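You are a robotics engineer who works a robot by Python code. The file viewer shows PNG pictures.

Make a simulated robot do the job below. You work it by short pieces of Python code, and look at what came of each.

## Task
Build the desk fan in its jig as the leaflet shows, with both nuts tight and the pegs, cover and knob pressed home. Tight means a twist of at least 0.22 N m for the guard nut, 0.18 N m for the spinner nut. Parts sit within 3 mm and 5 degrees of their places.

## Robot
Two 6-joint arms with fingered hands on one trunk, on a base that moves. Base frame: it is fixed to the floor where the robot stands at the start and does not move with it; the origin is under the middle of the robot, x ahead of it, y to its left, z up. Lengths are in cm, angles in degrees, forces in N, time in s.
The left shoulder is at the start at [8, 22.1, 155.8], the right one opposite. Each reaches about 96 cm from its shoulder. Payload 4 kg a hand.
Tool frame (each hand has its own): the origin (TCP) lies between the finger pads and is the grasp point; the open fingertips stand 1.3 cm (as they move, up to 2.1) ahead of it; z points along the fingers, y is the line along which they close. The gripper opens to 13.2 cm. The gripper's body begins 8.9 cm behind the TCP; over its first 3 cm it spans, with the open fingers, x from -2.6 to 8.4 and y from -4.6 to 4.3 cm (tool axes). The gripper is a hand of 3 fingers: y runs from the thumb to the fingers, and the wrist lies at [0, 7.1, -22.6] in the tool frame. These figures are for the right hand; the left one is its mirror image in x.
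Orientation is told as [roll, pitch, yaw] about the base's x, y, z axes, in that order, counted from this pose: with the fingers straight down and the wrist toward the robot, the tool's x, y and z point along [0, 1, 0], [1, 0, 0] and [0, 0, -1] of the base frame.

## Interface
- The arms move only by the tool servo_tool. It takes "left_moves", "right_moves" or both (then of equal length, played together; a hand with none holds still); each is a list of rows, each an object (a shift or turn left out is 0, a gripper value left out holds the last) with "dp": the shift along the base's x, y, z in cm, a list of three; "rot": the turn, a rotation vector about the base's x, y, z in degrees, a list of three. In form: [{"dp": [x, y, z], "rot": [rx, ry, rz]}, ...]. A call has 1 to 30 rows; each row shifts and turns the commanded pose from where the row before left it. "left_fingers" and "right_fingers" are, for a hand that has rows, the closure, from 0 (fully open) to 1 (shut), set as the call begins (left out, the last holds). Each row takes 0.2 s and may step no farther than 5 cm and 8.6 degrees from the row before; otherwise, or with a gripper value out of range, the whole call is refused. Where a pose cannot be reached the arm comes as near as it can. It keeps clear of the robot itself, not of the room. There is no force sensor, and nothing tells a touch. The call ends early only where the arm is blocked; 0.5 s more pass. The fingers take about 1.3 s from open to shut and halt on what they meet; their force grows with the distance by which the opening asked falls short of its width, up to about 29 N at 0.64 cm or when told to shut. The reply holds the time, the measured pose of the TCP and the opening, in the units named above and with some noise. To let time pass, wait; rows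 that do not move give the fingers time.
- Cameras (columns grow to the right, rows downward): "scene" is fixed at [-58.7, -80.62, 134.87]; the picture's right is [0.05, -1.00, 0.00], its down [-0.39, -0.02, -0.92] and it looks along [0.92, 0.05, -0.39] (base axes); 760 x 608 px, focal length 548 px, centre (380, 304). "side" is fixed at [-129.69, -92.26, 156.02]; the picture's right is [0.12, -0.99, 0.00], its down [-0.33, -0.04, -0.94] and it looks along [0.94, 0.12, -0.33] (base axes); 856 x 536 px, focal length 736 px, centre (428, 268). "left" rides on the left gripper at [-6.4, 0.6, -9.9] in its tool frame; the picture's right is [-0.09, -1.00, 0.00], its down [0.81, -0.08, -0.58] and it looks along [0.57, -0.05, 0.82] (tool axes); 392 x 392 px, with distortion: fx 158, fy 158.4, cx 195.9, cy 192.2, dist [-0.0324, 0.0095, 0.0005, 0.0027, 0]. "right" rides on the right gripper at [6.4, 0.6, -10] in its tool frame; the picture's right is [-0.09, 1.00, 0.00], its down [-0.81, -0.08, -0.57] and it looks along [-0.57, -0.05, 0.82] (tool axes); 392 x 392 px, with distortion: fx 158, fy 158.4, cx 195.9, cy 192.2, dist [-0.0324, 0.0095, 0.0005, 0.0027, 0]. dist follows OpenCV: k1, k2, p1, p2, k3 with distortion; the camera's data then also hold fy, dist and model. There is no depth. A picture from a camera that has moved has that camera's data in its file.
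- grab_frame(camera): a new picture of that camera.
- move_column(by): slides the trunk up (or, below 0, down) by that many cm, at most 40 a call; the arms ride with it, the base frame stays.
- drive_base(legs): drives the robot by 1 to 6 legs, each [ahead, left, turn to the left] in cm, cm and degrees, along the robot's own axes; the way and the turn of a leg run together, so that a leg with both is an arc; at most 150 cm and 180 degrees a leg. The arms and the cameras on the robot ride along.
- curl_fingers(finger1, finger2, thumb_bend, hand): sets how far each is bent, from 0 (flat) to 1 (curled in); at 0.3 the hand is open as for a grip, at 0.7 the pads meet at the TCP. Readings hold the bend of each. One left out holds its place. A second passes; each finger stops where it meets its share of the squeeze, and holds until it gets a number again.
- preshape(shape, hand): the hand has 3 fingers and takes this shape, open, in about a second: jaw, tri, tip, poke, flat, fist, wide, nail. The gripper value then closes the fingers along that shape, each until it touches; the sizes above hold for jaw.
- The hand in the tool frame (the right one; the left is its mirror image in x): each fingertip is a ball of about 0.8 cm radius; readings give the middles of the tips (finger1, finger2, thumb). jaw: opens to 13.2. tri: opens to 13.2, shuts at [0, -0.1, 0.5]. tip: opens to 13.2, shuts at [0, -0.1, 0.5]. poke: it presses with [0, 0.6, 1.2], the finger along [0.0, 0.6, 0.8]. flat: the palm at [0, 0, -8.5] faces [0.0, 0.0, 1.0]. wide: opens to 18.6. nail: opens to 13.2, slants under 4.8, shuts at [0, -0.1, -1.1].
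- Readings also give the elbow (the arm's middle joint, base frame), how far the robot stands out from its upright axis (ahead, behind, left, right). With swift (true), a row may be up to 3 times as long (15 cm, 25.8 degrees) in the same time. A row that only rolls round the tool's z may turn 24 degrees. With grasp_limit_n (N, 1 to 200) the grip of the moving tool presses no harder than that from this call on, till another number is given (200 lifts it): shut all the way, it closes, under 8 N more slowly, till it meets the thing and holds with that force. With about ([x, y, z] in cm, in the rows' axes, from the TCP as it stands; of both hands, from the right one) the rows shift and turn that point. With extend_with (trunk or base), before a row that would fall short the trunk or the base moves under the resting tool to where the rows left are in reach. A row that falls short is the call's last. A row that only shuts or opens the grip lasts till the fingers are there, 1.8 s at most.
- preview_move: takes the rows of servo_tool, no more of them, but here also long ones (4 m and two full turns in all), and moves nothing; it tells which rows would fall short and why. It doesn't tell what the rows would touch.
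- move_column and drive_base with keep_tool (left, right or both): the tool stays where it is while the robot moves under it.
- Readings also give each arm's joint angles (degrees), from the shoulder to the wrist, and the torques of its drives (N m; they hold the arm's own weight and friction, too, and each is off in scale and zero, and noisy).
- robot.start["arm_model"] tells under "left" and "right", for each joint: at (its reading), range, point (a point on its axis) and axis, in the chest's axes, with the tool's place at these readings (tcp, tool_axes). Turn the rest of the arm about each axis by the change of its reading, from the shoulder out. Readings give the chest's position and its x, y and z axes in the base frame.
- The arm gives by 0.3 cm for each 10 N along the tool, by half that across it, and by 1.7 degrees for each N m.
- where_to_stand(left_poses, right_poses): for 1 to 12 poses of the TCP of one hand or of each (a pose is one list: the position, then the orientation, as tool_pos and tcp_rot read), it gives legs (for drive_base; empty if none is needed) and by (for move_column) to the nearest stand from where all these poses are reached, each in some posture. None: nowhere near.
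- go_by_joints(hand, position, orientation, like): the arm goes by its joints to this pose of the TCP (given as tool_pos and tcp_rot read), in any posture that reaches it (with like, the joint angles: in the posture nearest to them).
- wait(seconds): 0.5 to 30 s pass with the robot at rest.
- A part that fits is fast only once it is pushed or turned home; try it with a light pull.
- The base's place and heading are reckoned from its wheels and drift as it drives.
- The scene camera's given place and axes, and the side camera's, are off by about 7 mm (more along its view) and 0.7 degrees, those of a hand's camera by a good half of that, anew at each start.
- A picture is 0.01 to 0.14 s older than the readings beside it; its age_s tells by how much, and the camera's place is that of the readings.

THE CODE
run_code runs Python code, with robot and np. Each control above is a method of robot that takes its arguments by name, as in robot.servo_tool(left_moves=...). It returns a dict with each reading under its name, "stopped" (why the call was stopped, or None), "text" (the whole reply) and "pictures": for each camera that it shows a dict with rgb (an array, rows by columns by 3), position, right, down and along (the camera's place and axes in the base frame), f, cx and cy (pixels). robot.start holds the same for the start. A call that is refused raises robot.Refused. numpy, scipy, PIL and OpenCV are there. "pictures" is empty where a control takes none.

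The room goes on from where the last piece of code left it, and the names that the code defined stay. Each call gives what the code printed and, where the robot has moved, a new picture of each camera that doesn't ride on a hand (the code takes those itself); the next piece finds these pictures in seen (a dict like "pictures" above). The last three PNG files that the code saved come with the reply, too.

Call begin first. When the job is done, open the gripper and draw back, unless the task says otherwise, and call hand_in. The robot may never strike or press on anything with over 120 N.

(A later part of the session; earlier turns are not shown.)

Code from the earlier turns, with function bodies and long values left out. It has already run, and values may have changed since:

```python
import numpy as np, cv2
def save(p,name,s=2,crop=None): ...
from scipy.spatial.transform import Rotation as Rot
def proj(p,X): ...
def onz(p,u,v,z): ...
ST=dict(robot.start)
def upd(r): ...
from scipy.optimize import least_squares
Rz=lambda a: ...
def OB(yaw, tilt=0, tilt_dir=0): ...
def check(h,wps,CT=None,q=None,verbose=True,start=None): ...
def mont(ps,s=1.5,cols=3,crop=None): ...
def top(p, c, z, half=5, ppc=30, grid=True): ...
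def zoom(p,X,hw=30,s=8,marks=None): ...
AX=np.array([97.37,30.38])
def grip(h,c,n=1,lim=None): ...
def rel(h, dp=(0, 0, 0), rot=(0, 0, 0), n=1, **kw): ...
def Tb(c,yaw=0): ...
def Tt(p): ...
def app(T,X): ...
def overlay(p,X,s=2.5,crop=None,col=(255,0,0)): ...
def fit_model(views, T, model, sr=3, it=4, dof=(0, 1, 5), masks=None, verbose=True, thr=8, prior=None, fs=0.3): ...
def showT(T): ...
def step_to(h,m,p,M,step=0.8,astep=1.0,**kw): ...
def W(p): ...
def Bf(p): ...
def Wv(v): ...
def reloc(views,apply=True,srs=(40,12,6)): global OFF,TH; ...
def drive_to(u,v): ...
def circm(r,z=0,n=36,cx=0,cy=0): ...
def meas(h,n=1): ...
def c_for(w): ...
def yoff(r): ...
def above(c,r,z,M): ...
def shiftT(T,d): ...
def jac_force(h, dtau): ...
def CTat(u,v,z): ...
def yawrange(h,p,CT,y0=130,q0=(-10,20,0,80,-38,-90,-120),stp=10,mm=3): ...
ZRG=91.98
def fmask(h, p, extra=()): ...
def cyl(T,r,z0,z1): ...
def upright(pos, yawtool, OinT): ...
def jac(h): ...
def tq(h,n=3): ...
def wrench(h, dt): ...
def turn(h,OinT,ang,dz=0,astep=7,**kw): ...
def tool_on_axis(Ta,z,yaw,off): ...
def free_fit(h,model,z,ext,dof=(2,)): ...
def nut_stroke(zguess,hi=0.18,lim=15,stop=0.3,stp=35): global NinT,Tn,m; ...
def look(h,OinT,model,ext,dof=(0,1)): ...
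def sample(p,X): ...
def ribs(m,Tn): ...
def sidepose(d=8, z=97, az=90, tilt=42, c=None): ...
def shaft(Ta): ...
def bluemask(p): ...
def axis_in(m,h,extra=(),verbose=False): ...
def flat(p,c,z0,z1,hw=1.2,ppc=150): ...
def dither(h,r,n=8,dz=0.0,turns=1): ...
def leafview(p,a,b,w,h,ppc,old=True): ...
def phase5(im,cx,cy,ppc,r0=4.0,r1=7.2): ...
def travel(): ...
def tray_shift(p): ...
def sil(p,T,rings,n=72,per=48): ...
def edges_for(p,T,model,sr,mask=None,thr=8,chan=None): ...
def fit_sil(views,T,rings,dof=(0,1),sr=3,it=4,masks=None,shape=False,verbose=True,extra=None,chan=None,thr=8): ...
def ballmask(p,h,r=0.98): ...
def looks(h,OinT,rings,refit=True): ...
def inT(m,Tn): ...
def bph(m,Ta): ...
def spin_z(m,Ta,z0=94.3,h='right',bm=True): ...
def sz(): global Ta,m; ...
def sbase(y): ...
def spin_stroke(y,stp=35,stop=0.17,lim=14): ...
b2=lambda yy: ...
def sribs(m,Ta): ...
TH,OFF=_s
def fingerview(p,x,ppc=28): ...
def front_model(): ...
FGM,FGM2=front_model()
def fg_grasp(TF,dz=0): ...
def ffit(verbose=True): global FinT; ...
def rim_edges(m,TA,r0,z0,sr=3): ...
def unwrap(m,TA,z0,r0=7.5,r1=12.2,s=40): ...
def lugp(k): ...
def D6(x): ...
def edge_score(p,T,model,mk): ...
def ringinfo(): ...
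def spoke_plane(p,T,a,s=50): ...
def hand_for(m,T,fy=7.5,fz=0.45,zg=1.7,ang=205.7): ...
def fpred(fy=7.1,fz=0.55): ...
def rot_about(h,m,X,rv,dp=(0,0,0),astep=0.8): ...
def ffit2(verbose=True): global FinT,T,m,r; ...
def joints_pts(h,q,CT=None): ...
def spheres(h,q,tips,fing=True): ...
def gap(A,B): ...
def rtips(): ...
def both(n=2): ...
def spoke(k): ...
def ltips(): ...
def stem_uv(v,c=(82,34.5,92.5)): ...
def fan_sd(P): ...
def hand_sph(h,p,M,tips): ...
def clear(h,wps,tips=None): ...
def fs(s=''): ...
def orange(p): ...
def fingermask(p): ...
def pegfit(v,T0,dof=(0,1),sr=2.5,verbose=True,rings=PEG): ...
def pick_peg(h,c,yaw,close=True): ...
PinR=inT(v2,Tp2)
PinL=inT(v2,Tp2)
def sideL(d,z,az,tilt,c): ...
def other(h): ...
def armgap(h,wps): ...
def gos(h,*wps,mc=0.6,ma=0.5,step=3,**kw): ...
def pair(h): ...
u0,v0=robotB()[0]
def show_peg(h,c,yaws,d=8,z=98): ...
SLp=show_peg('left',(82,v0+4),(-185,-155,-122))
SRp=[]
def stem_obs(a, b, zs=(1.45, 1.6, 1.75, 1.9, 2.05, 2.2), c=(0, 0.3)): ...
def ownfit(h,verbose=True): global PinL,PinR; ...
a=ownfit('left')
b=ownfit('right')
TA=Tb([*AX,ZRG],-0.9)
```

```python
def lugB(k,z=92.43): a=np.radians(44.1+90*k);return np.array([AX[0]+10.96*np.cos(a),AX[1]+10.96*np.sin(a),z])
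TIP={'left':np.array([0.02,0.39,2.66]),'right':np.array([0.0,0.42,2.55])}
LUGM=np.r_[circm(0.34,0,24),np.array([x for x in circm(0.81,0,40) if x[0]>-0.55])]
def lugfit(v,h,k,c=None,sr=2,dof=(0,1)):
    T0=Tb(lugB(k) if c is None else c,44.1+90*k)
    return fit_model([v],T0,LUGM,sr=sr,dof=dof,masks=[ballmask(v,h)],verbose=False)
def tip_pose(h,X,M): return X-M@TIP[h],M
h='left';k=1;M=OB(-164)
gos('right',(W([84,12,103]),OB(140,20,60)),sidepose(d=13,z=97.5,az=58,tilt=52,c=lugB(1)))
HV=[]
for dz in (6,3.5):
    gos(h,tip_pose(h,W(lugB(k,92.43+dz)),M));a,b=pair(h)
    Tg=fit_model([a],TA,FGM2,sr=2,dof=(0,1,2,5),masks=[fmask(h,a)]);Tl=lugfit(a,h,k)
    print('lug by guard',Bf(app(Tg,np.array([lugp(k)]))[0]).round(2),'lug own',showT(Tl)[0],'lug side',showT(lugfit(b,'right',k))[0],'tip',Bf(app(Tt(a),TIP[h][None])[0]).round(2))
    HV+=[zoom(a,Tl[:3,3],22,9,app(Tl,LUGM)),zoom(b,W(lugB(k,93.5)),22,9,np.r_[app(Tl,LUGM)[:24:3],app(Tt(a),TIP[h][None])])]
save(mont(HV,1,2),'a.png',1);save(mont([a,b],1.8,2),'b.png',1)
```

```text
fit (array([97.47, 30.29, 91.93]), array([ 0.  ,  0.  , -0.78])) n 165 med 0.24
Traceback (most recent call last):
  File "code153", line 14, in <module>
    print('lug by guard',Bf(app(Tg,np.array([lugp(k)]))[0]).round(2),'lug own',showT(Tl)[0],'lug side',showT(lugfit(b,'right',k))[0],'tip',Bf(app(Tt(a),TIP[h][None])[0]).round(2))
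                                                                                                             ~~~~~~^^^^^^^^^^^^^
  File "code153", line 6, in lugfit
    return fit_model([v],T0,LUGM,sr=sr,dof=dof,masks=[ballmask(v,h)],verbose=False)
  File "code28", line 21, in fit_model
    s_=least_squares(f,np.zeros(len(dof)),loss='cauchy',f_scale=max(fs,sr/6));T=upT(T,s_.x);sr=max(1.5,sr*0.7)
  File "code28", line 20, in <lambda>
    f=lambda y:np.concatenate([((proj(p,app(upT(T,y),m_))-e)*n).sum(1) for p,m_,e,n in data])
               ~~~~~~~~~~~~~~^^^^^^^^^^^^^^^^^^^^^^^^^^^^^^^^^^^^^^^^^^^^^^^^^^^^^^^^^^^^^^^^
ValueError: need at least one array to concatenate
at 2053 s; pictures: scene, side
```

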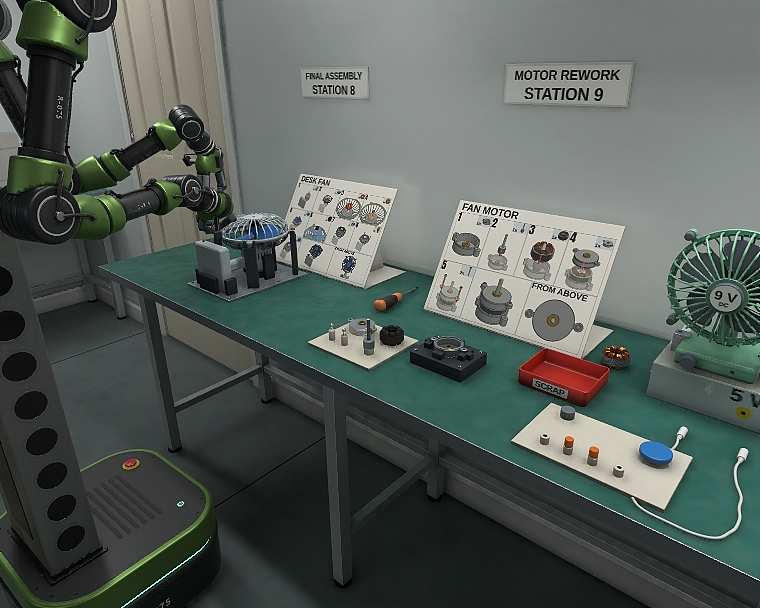

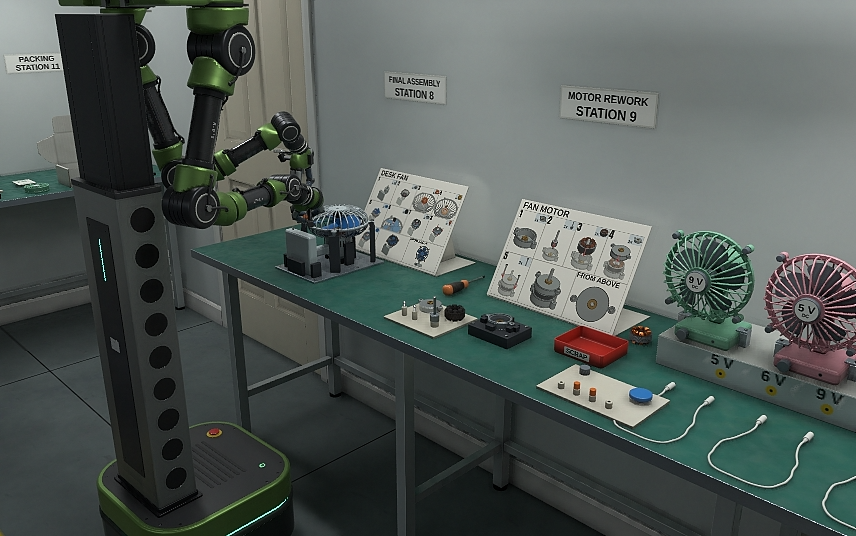

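```python
print('lug by guard',Bf(app(Tg,np.array([lugp(k)]))[0]).round(2),'lug own',showT(Tl)[0])
save(mont([overlay(a,app(Tl,LUGM),1.8),overlay(b,app(Tl,LUGM),1.8)],1,2),'b.png',1)
```

```text
lug by guard [89.84 38.14 92.38] lug own [89.82 38.15 92.43]
at 2053 s; pictures: b.png
```

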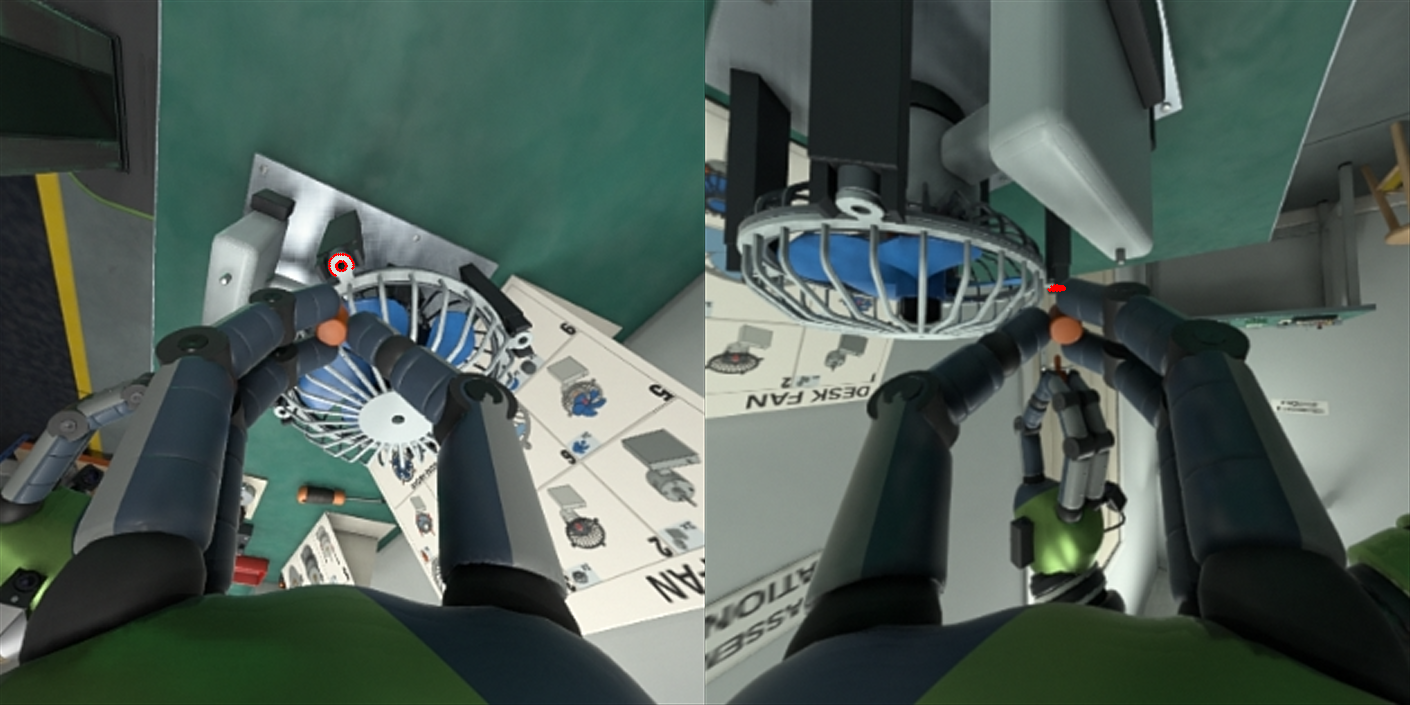

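```python
gos('right',sidepose(d=11,z=100,az=55,tilt=54,c=lugB(1)),ma=0.3)
def hole_own(a,h,k):
    Tg=fit_model([a],TA,FGM2,sr=2,dof=(0,1,2,5),masks=[fmask(h,a)],verbose=False);Xg=app(Tg,np.array([lugp(k)]))[0]
    try: Xl=lugfit(a,h,k,Bf(Xg))[:3,3]
    except Exception: Xl=None
    return Xg,Xl
def report(h,k):
    a,b=pair(h);Xg,Xl=hole_own(a,h,k);tip=app(Tt(a),TIP[h][None])[0]
    print('tip-hole (guard fit)',(Rz(-TH)@(tip-Xg)).round(2),'(lug fit)',None if Xl is None else (Rz(-TH)@(tip-Xl)).round(2),'head',inT(a,pegfit(a,Tt(a)@(PinL if h=='left' else PinR),verbose=False))[:3,3].round(2))
    return a,b,Xg,Xl,tip
HV=[]
for dz in (3.5,1.0):
    a,b,Xg,Xl,tip=report(h,k)
    X=Xl if (Xl is not None and dz>2) else Xg
    step_to(h,a,*tip_pose(h,X+[0,0,dz],M),step=1.0)
    a,b,Xg,Xl,tip=report(h,k)
    HV+=[zoom(a,Xg,22,10,app(Tb(Bf(Xg),44.1+90*k),LUGM)),zoom(b,Xg+[0,0,1],22,10,np.array([Xg,tip]))]
save(mont(HV,1,2),'a.png',1)
```

```text
tip-hole (guard fit) [-0.01  0.11  5.87] (lug fit) [-0.    0.12  5.87] head [ 0.01  0.52 -0.04]
tip-hole (guard fit) [-0.06 -0.01  3.49] (lug fit) [-0.08  0.    3.49] head [ 0.01  0.43 -0.04]
tip-hole (guard fit) [-0.06 -0.    3.51] (lug fit) [-0.09  0.02  3.51] head [-0.    0.44 -0.04]
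tip-hole (guard fit) [-0.02 -0.07  1.02] (lug fit) [-0.02 -0.09  1.02] head [ 0.01  0.43 -0.04]
at 2059 s; pictures: scene, side, a.png
```

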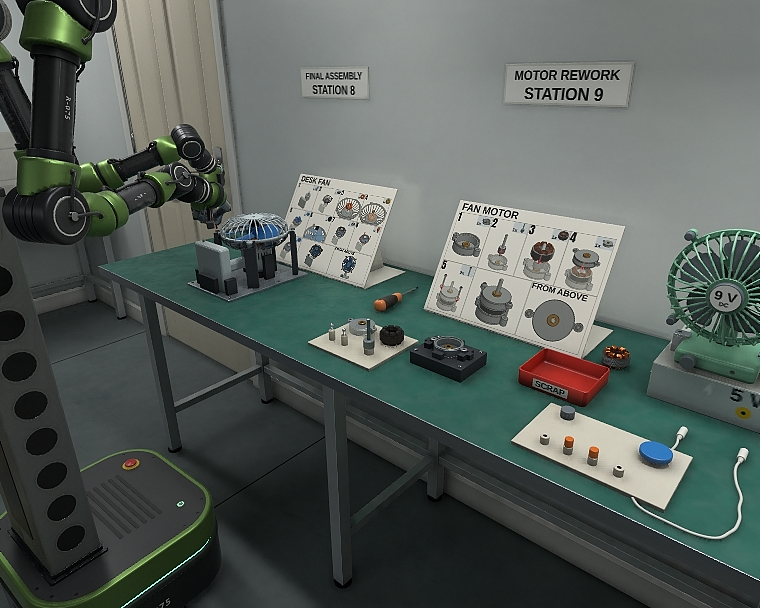

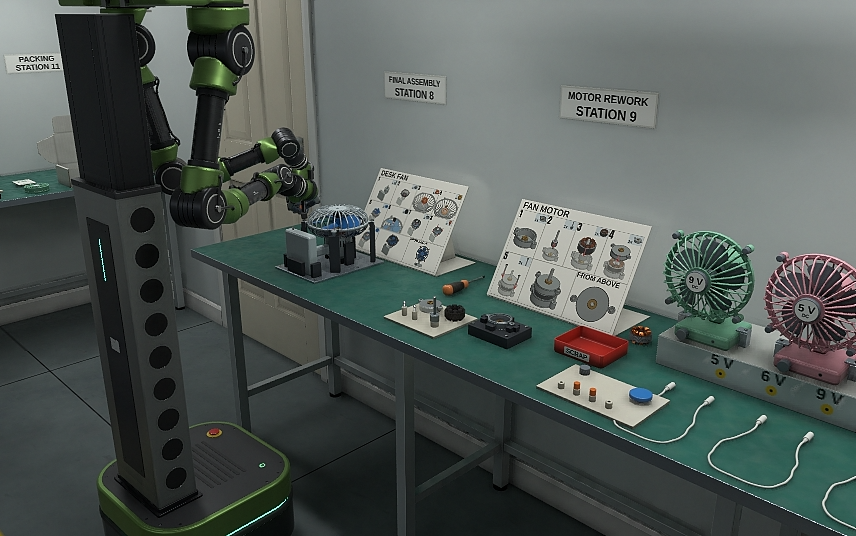

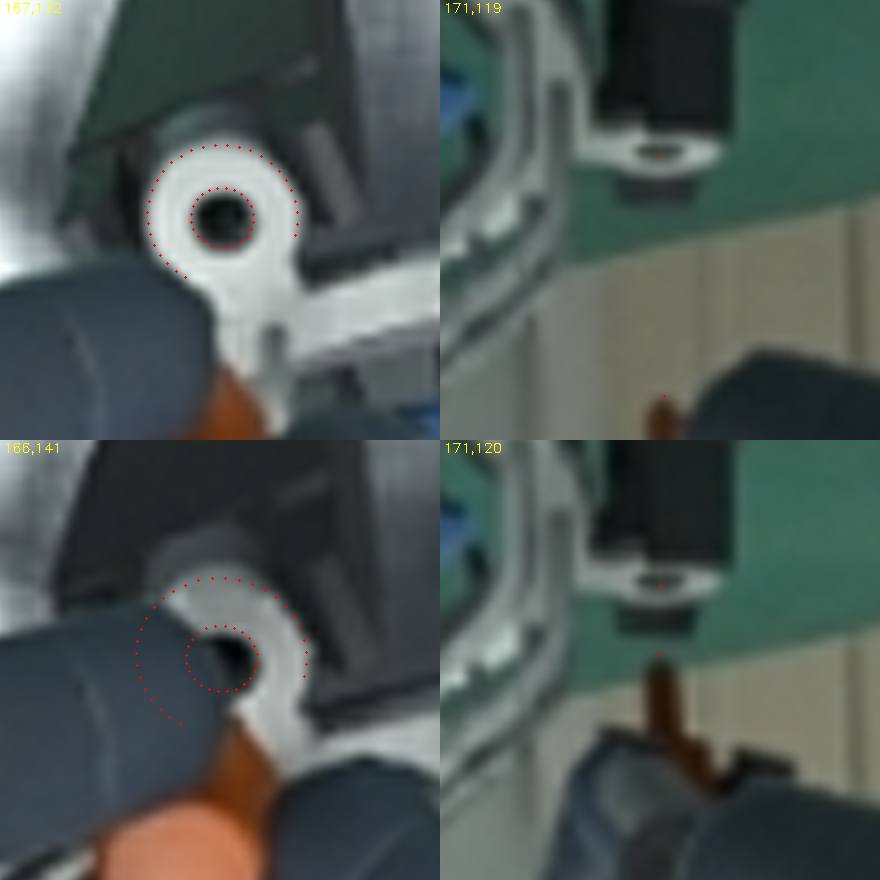

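```python
rel(h,(0.02,0.07,-0.75),n=3);tb=tq(h);a,b,Xg,Xl,tip=report(h,k)
HV=[zoom(b,Xg+[0,0,1],20,9)]
for i in range(9):
    rel(h,(0,0,-0.15));w=wrench(h,tq(h,2)-tb);a,b,Xg,Xl,tip=report(h,k);print('    w',w)
    if i%2==1 or w[2]>1.8: HV.append(zoom(b,Xg+[0,0,1],20,9))
    if w[2]>1.8: break
save(mont(HV,1,3),'a.png',1)
```

```text
tip-hole (guard fit) [ 0.03 -0.02  0.2 ] (lug fit) [-0.01 -0.01  0.2 ] head [ 0.01  0.45 -0.04]
tip-hole (guard fit) [ 0.07 -0.01  0.01] (lug fit) [0.04 0.03 0.01] head [ 0.01  0.44 -0.04]
    w [-0.3  -0.23  0.47  0.02]
tip-hole (guard fit) [ 0.05 -0.07 -0.09] (lug fit) [-0.04  0.04 -0.09] head [-0.02  0.46 -0.04]
    w [ 0.42 -0.34 -0.57  0.01]
tip-hole (guard fit) [ 0.03 -0.08 -0.28] (lug fit) [-0.04 -0.02 -0.28] head [-0.01  0.44 -0.04]
    w [ 0.13 -0.29 -0.22  0.03]
tip-hole (guard fit) [ 0.05 -0.14 -0.38] (lug fit) [-0.08  0.03 -0.38] head [ 0.03  0.53 -0.04]
    w [-0.63 -0.91  0.56  0.04]
tip-hole (guard fit) [ 0.05 -0.05 -0.46] (lug fit) [-0.09  0.08 -0.46] head [ 0.08  0.54 -0.04]
    w [-0.84 -1.38  1.61  0.03]
tip-hole (guard fit) [-0.   -0.08 -0.55] (lug fit) [-0.01 -0.07 -0.55] head [ 0.07  0.53 -0.04]
    w [-0.49 -0.18  2.88 -0.01]
at 2075 s; pictures: scene, side, a.png
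```

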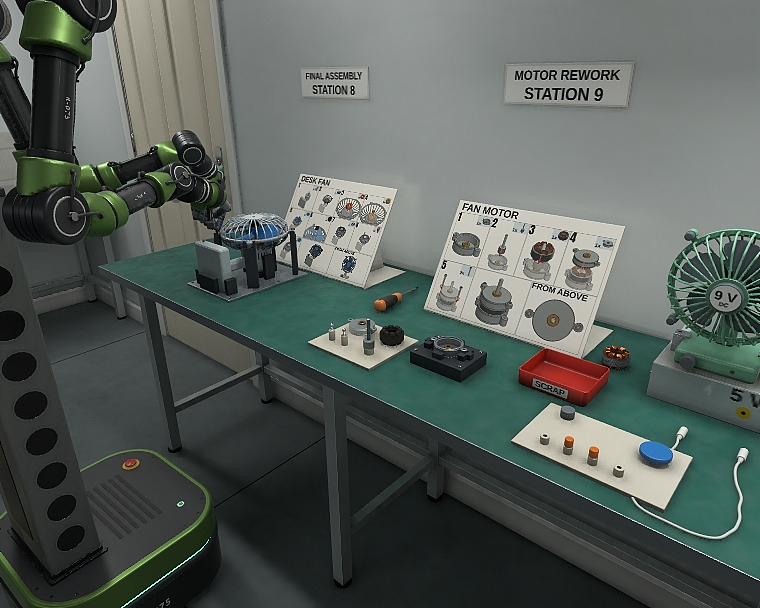

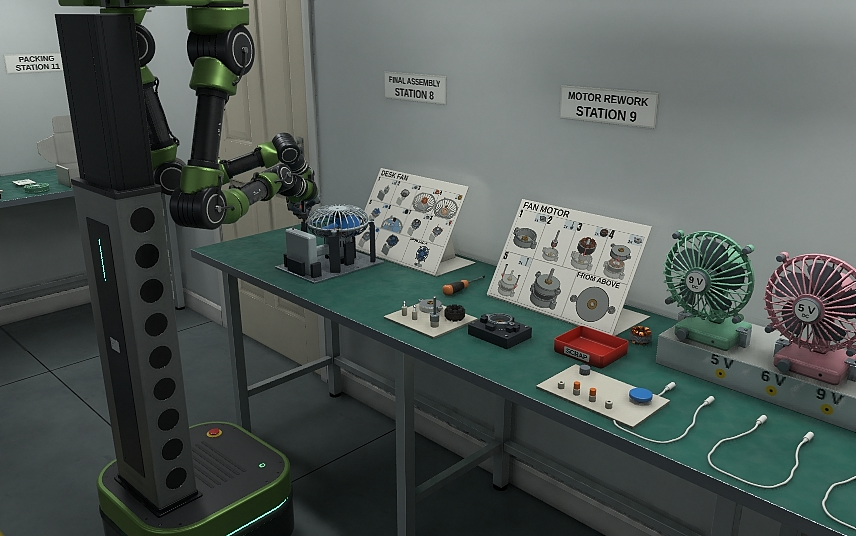

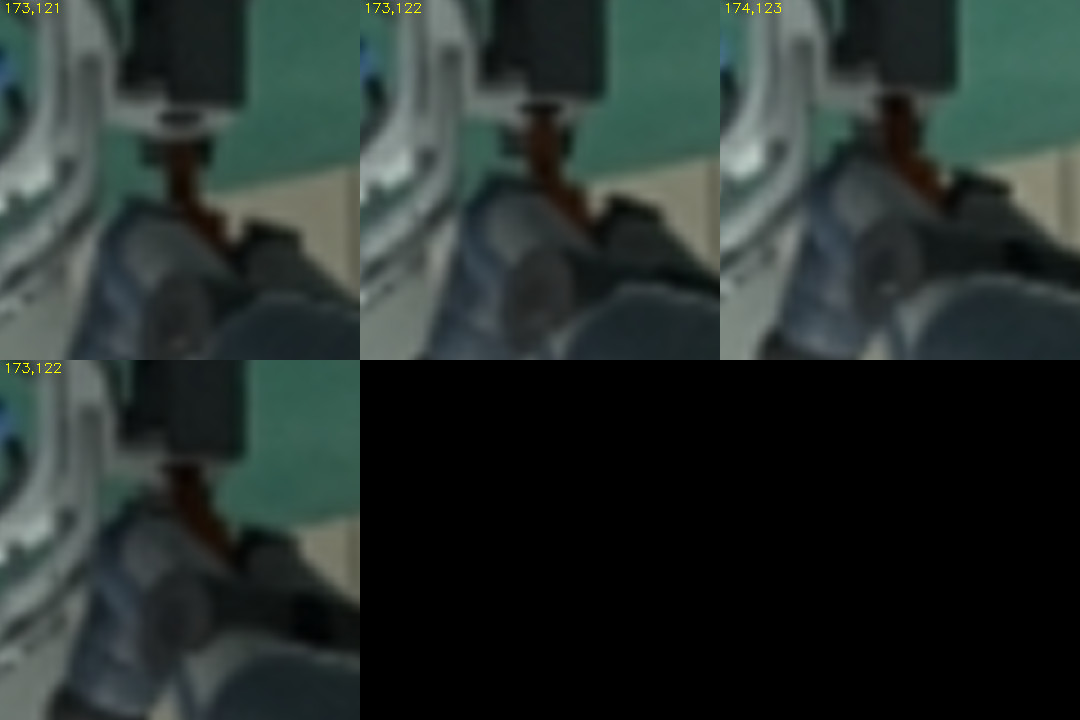

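```python
HV=[]
for i in range(3):
    dither(h,0.06,dz=-0.12);w=wrench(h,tq(h,2)-tb);a,b,Xg,Xl,tip=report(h,k);print('    w',w,ST[h+'_fingertips'])
    HV+=[zoom(a,tip+[0,0,2],26,7),zoom(b,Xg+[0,0,1],26,7)]
    if w[2]>6: break
save(mont(HV,1,2),'a.png',1)
```

```text
tip-hole (guard fit) [ 0.08 -0.11 -0.75] (lug fit) None head [ 0.22  0.47 -0.04]
    w [-1.03 -0.11  1.04  0.1 ] [[-1.26, 0.72, 0.47], [1.17, 0.74, 0.44], [-0.05, -0.42, 0.27]]
tip-hole (guard fit) [-0.03 -0.04 -0.81] (lug fit) None head [ 0.01  0.44 -0.04]
    w [-0.86 -0.03  0.96  0.03] [[-1.21, 0.38, 0.44], [1.19, 0.42, 0.56], [0.1, -0.1, 0.28]]
tip-hole (guard fit) [-0.03 -0.1  -0.93] (lug fit) None head [ 0.01  0.44 -0.04]
    w [-1.54 -0.11  0.76  0.05] [[-1.21, 0.19, 0.34], [1.19, 0.42, 0.56], [0.0, 0.11, 0.26]]
at 2089 s; pictures: scene, side, a.png
```

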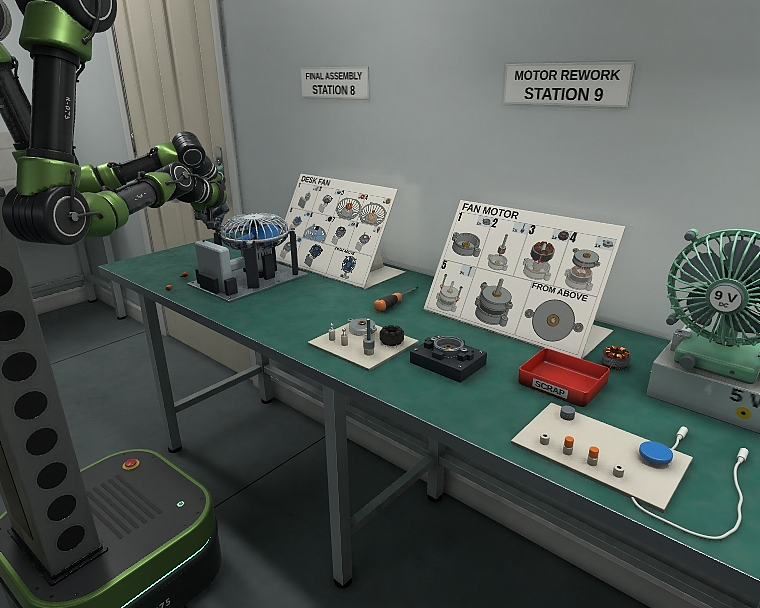

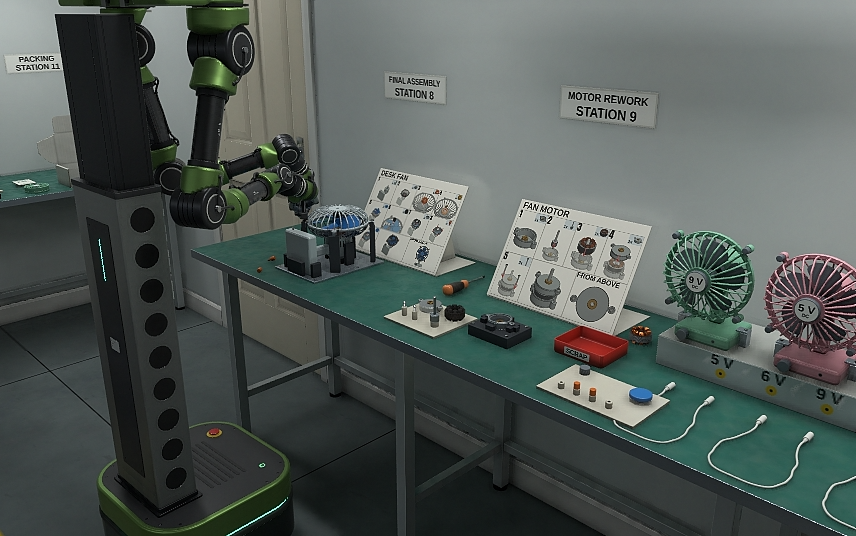

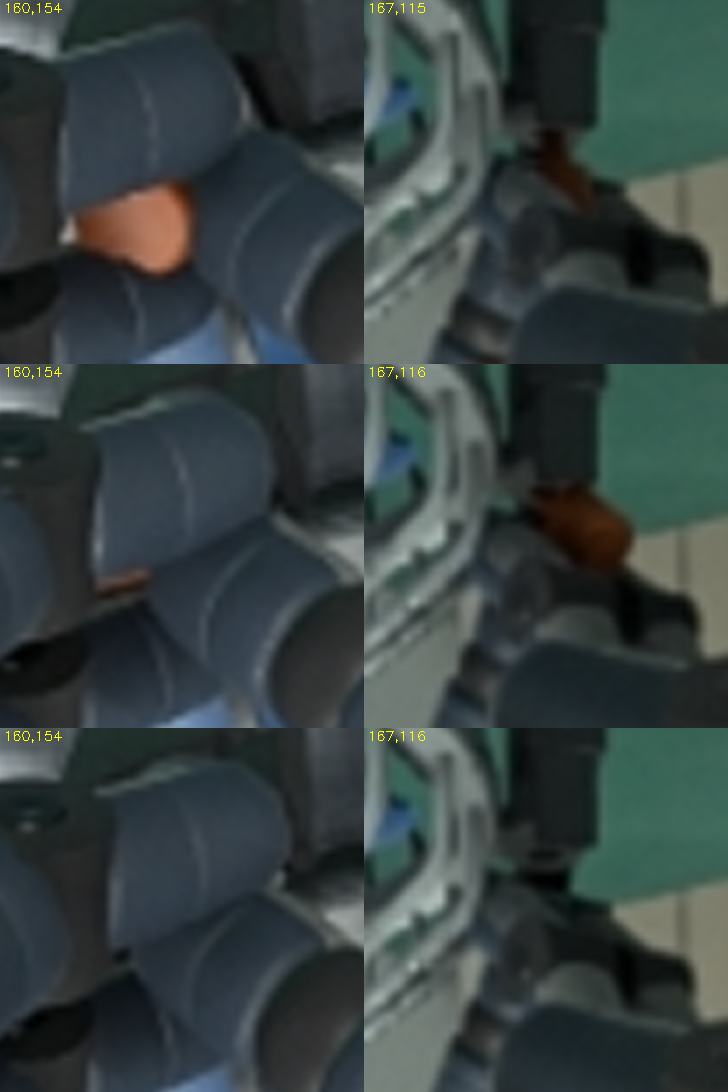

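```python
print(ST['right_fingertips'],ST['left_fingertips'])
rel('left',(0,0,2),n=3);rel('left',(-1,3,6),n=4)
gos('right',(W([80,14,103]),OB(135,10,60)))
grip('left',0.0,lim=200);grip('right',0.0,lim=200)
sc=robot.grab_frame(camera='scene')['pictures']['scene']
print([Bf(onz(sc,u,v,78.7)).round(1) for u,v in((168,287),(185,275))])
gos('left',(W([84,45,102]),OB(-150)));a=meas('left');b=meas('right')
save(mont([a,b],1.8,2),'a.png',1);save(sc,'b.png',4,crop=(120,220,320,320))
```

```text
[[1.15, 0.3, 0.48], [-1.2, 0.18, 0.59], [-0.08, -0.32, 0.3]] [[-1.21, 0.19, 0.34], [1.19, 0.42, 0.56], [0.0, 0.11, 0.26]]
[array([71.2, 40.7, 78.6]), array([79.3, 46.4, 78.6])]
at 2100 s; pictures: scene, side, a.png, b.png
```

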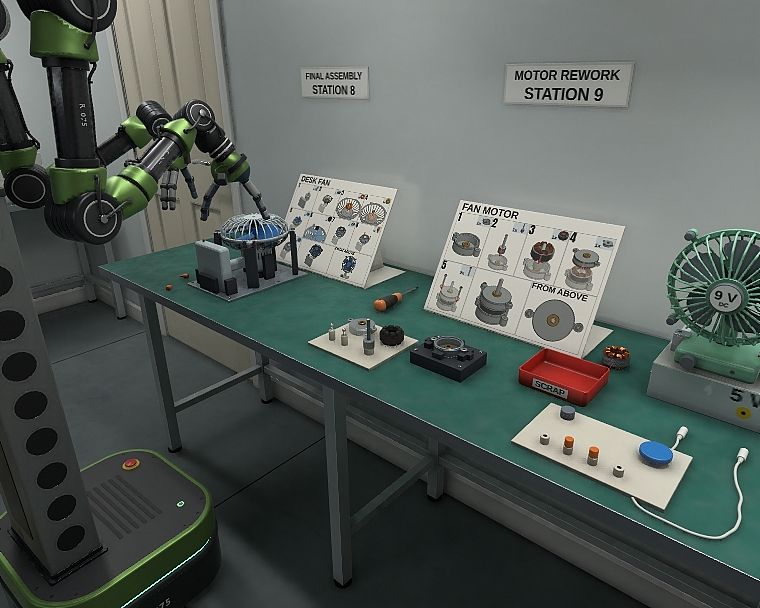

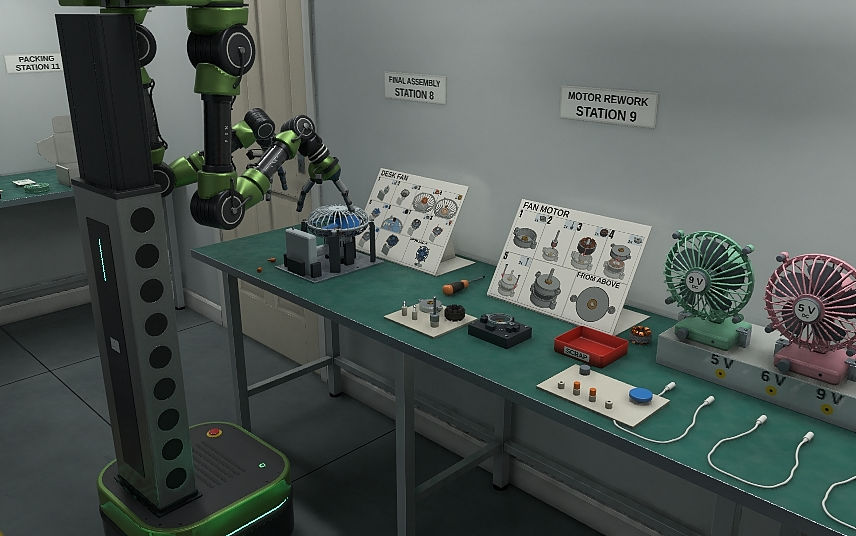

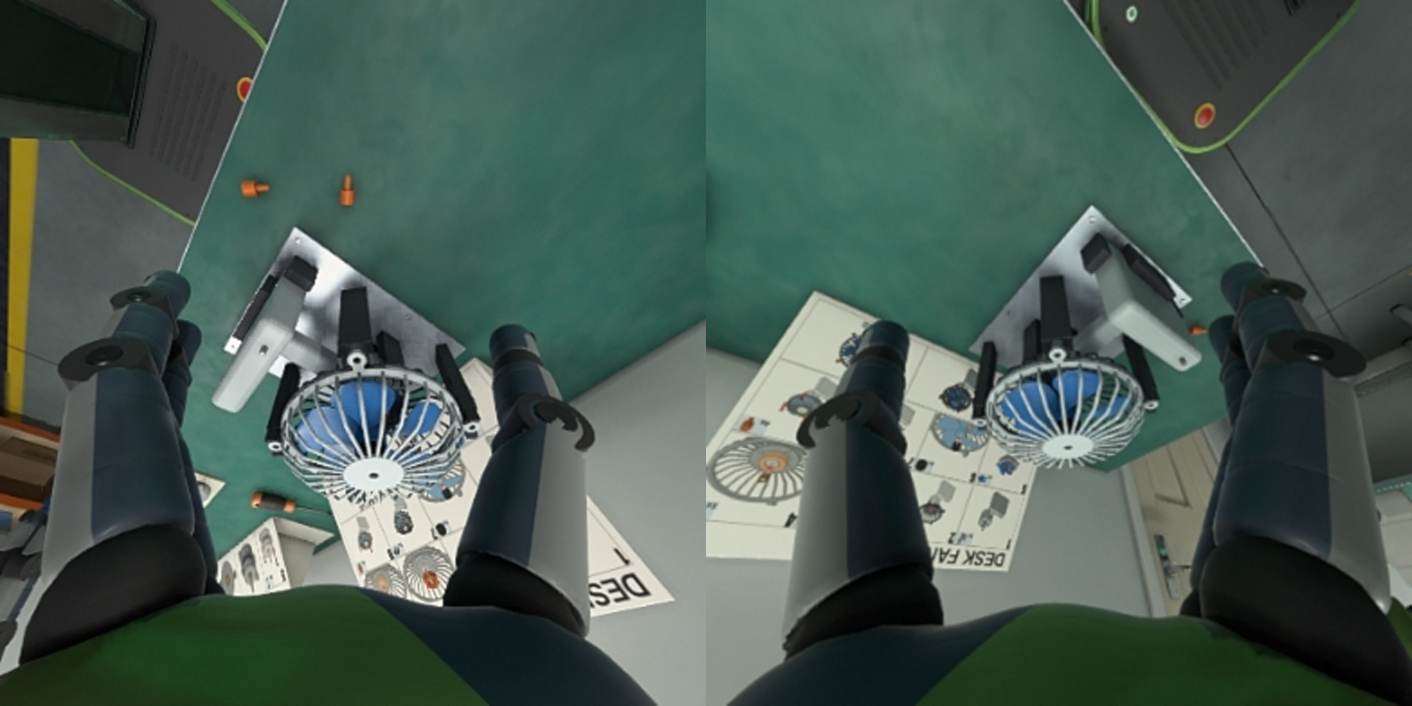

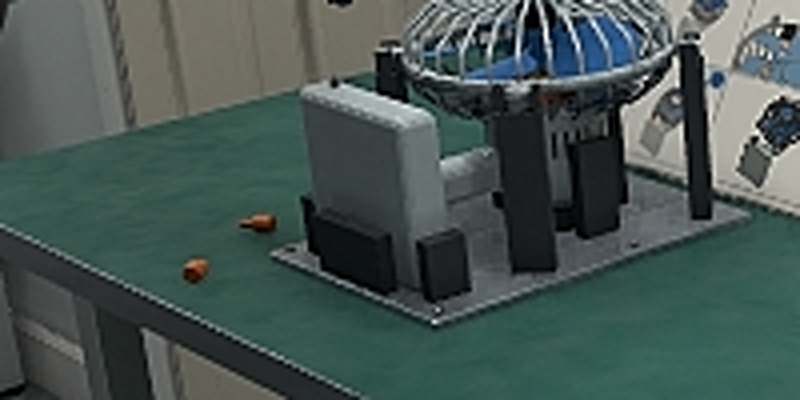

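```python
PEGL=[(0.6,0),(0.665,-0.07),(0.665,-1.27)]
STEM=[(0.25,-1.3),(0.25,-2.45),(0.13,-2.7)]
def Tlying(c,az,z=78.75):
    # peg frame (origin head top, z from stem to head) for a peg whose stem points to bench azimuth az; c = head centre
    s=Wv([np.cos(np.radians(az)),np.sin(np.radians(az)),0]);Tn=np.eye(4);Tn[:3,2]=-s;Tn[:3,1]=[0,0,1];Tn[:3,0]=np.cross(Tn[:3,1],Tn[:3,2]);Tn[:3,3]=W([c[0],c[1],z])-0.635*s;return Tn
def peg_pts(n=28): return np.vstack([circm(r_,z_,n)[:,:3] for r_,z_ in PEGL]),np.vstack([circm(r_,z_,n)[:,:3] for r_,z_ in STEM])
def peg_outline(v,Tn):
    A=sil(v,Tn,PEGL,per=44);B=sil(v,Tn,STEM,per=32)
    ha=cv2.convexHull(proj(v,app(Tn,A)).astype('f4'));hb=cv2.convexHull(proj(v,app(Tn,B)).astype('f4'))
    ka=[cv2.pointPolygonTest(hb,(float(x),float(y)),True)<-0.8 for x,y in proj(v,app(Tn,A))];kb=[cv2.pointPolygonTest(ha,(float(x),float(y)),True)<-1.0 for x,y in proj(v,app(Tn,B))]
    return np.vstack([A[ka],B[kb]])
def ochan(g): return 400*(g[...,0]-g[...,1])/(g.sum(2)+30)
def peg6(views,Tn,dof=(0,1,2,3,4),sr=2.5,it=4,masks=None,verbose=False,prior=0.3):
    dof=list(dof)
    def upT(T_,y):
        x=np.zeros(6);x[dof]=y;C=np.eye(4);C[2,3]=-0.6;return T_@C@D6(x)@np.linalg.inv(C)
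    for k_ in range(it):
        data=[]
        for iv,v in enumerate(views):
            e=edges_for(v,Tn,peg_outline(v,Tn),sr,masks[iv] if masks is not None else None,6,ochan)
            if len(e[0]):data.append((v,)+e)
        f=lambda y:np.concatenate([((proj(v,app(upT(Tn,y),mo[:,:3]))-e)*n).sum(1) for v,mo,e,n in data]+[y*prior*np.array([1,1,1,.05,.05,.05])[dof]])
        s_=least_squares(f,np.zeros(len(dof)),loss='cauchy',f_scale=max(0.3,sr/6));Tn=upT(Tn,s_.x);sr=max(1.5,sr*0.7)
    if verbose: print('peg',pegstr(Tn),'n',len(s_.fun),'med',np.median(abs(s_.fun)).round(2))
    return Tn
def pegstr(Tn):
    s=-Rz(-TH)@Tn[:3,2];return 'head centre %s stem az %.1f el %.1f'%(Bf(app(Tn,np.array([[0,0,-0.635]]))[0]).round(2),np.degrees(np.arctan2(s[1],s[0])),np.degrees(np.arcsin(s[2])))
def find_lying(v,near,rad=3.5):
    im=top(v,near,78.75,rad,20,False).astype('f4');mk=(ochan(im)>25).astype('u1');n,lab,st,ce=cv2.connectedComponentsWithStats(mk);j=1+st[1:,4].argmax()
    ys,xs=np.nonzero(lab==j);P=np.c_[near[0]+rad-ys/20,near[1]+rad-xs/20];c=P.mean(0);w_,U=np.linalg.eigh(np.cov((P-c).T));d=U[:,1];d*=np.sign((((P-c)@d)**3).mean())
    return peg6([v],Tlying(c-0.3*d,np.degrees(np.arctan2(d[1],d[0]))),dof=(0,2,4),sr=3,it=5,verbose=True)
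TB_=find_lying(a,[79.5,46.5]);TA_=find_lying(a,[73,42.5])
gos('left',(W([76,52,100]),OB(-135)),(W([77,50,86]),OB(-135)));a2=meas('left')
TB_=peg6([a,a2],TB_,verbose=True);TA_=peg6([a,a2],TA_,verbose=True)
save(np.hstack([zoom(a2,app(t,np.array([[0,0,-1.2]]))[0],24,12,app(t,peg_outline(a2,t))) for t in (TA_,TB_)]),'a.png',1)
def Mins(h,az,camdown,pitch=0):
    # hand pointing to bench azimuth az (pitched down), stem of a two-tip pinch straight down
    sx=(1 if h=='right' else -1)*(1 if camdown else -1);s=np.array([sx*0.906,-0.425,0]);z=Wv([np.cos(np.radians(az))*np.cos(np.radians(pitch)),np.sin(np.radians(az))*np.cos(np.radians(pitch)),-np.sin(np.radians(pitch))])
    dn=np.array([0,0,-1.]);dn=dn-z*(dn@z);dn/=np.linalg.norm(dn);return Rot.align_vectors([z,dn],[[0,0,1],s/np.linalg.norm(s)])[0].as_matrix()
for h,k,azs in (('left',1,(-80,-60,-45,-30,-15)),('right',2,(15,30,45,60,80))):
    for cd in (True,False):
        for pitch in (0,15):
            print(h,'camdown',cd,'pitch',pitch,[(az,)+tuple(np.round(check(h,[(W(lugB(k,96)),Mins(h,az,cd,pitch))],verbose=False),1).tolist()) for az in azs])
```

```text
peg head centre [82.64 46.66 78.75] stem az 118.4 el 0.0 n 53 med 0.29
peg head centre [73.71 41.48 78.75] stem az 44.4 el 0.0 n 53 med 0.29
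peg head centre [82.59 46.77 78.89] stem az 120.3 el 12.3 n 107 med 0.27
peg head centre [73.81 41.6  78.94] stem az 41.6 el 5.8 n 110 med 0.24
left camdown True pitch 0 [(-80, 0.0, 7.9), (-60, 0.0, 13.7), (-45, 0.0, 31.9), (-30, 0.0, 31.8), (-15, 0.0, 32.2)]
left camdown True pitch 15 [(-80, 0.0, 22.8), (-60, 0.0, 32.5), (-45, 0.0, 31.9), (-30, 0.0, 31.9), (-15, 0.0, 32.6)]
left camdown False pitch 0 [(-80, 0.0, -5.5), (-60, 0.0, 0.6), (-45, 0.0, 6.1), (-30, 0.0, 12.6), (-15, 0.0, -113.3)]
left camdown False pitch 15 [(-80, 0.0, -8.2), (-60, 0.0, -2.5), (-45, 0.0, 2.6), (-30, 0.0, 8.4), (-15, 0.0, -34.7)]
right camdown True pitch 0 [(15, 0.0, 11.7), (30, 0.0, 12.2), (45, 0.0, 12.6), (60, 0.0, 10.8), (80, 0.0, 6.6)]
right camdown True pitch 15 [(15, 0.0, 12.6), (30, 0.0, 13.4), (45, 0.0, 13.7), (60, 0.0, 14.3), (80, 0.0, 15.3)]
right camdown False pitch 0 [(15, 0.0, 9.8), (30, 0.0, 4.0), (45, 0.0, -1.7), (60, 0.0, -6.9), (80, 0.0, -12.6)]
right camdown False pitch 15 [(15, 0.0, 6.0), (30, 0.0, 0.5), (45, 0.0, -4.6), (60, 0.0, -9.2), (80, 0.0, -14.3)]
at 2103 s; pictures: scene, side, a.png
```

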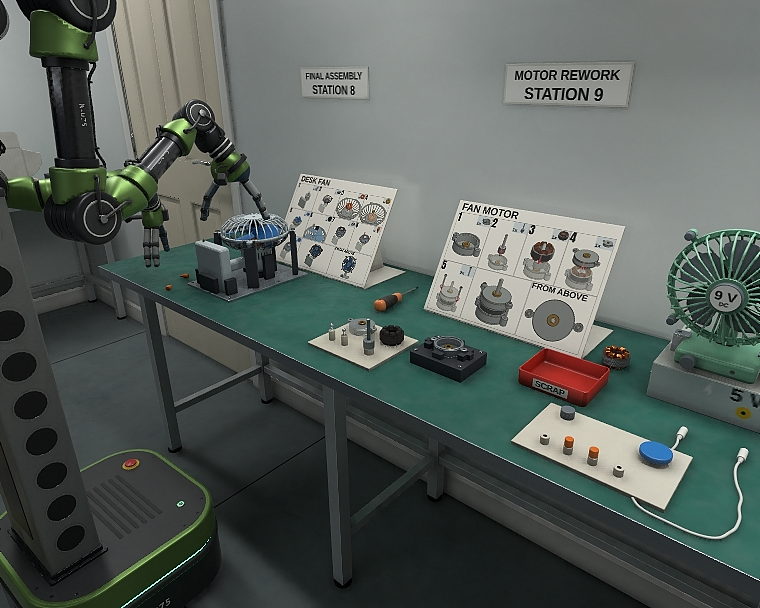

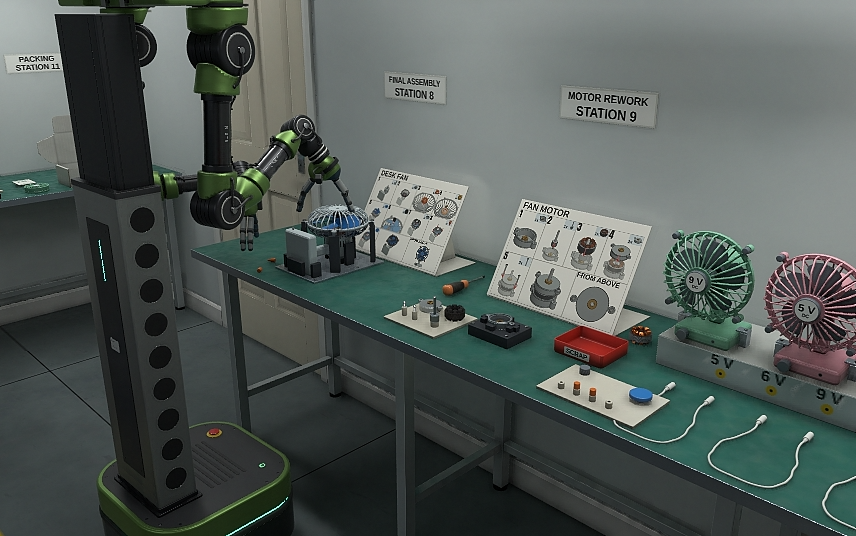

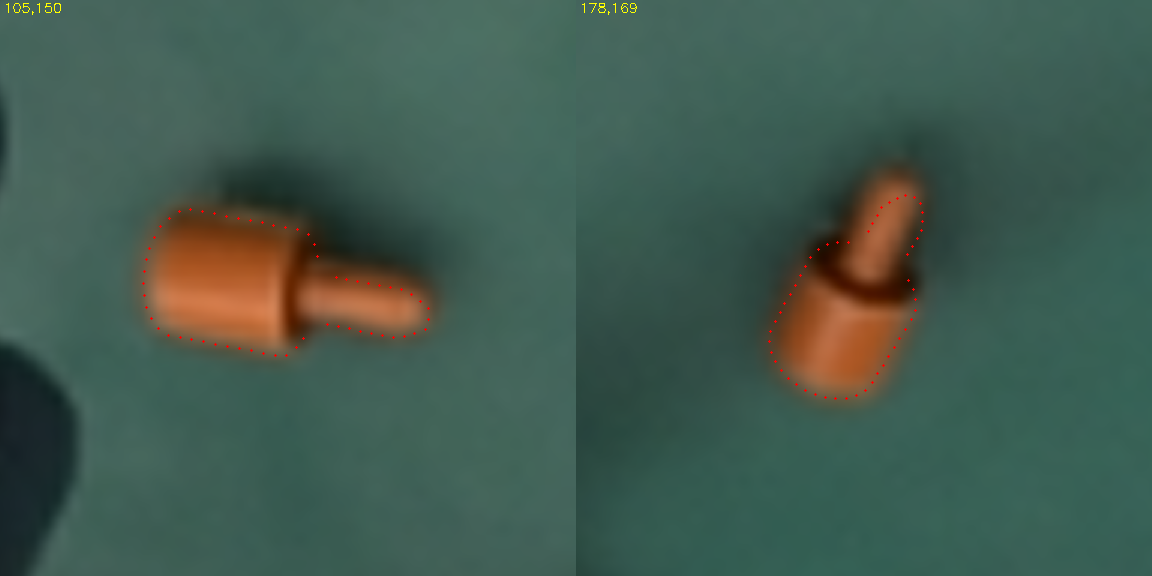

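```python
def rchan(g): return (g[...,0]-0.75*g[...,1])*1.5
ochan_old=ochan;ochan=rchan
grip('left',c_for(2.6),lim=200)
Mp=OB(-126)
gos('left',(W([82.0,46.8,84]),Mp));a3=meas('left')
TB_=peg6([a3],Tlying([82.64,46.66],118.4),dof=(0,2,4),verbose=True)
def peg_plane(v,Tn,s=110):
    xs=np.arange(-1.3,1.3,1/s);zs=np.arange(0.6,-3.4,-1/s);Z,X=np.meshgrid(zs,xs);los=np.linalg.inv(Tn)[:3,:3]@(Tn[:3,3]-v['position']);n=np.array([-los[1],los[0],0]);n/=np.linalg.norm(n)
    P=X.ravel()[:,None]*n+Z.ravel()[:,None]*np.array([0,0,1.]);uv=proj(v,app(Tn,P)).reshape(*X.shape,2).astype('f4');im=cv2.remap(np.ascontiguousarray(v['rgb']),uv[...,0],uv[...,1],cv2.INTER_CUBIC)
    for z in (0,-1.27,-2.7): im[::8,int((0.6-z)*s)]=(255,255,0)
    for x in (-0.665,-0.28,0.28,0.665): im[int((x+1.3)*s),::8]=(255,255,0)
    return im
TA_=peg6([a2],Tlying([73.71,41.48],44),dof=(0,2,4),verbose=True)
save(np.hstack([peg_plane(a3,TB_),peg_plane(a2,TA_)]),'a.png',1.5);save(a3,'b.png',2)
```

```text
peg head centre [82.54 46.79 78.75] stem az 122.7 el 0.0 n 63 med 0.15
peg head centre [73.8  41.49 78.75] stem az 39.1 el 0.0 n 64 med 0.14
at 2107 s; pictures: scene, side, a.png, b.png
```

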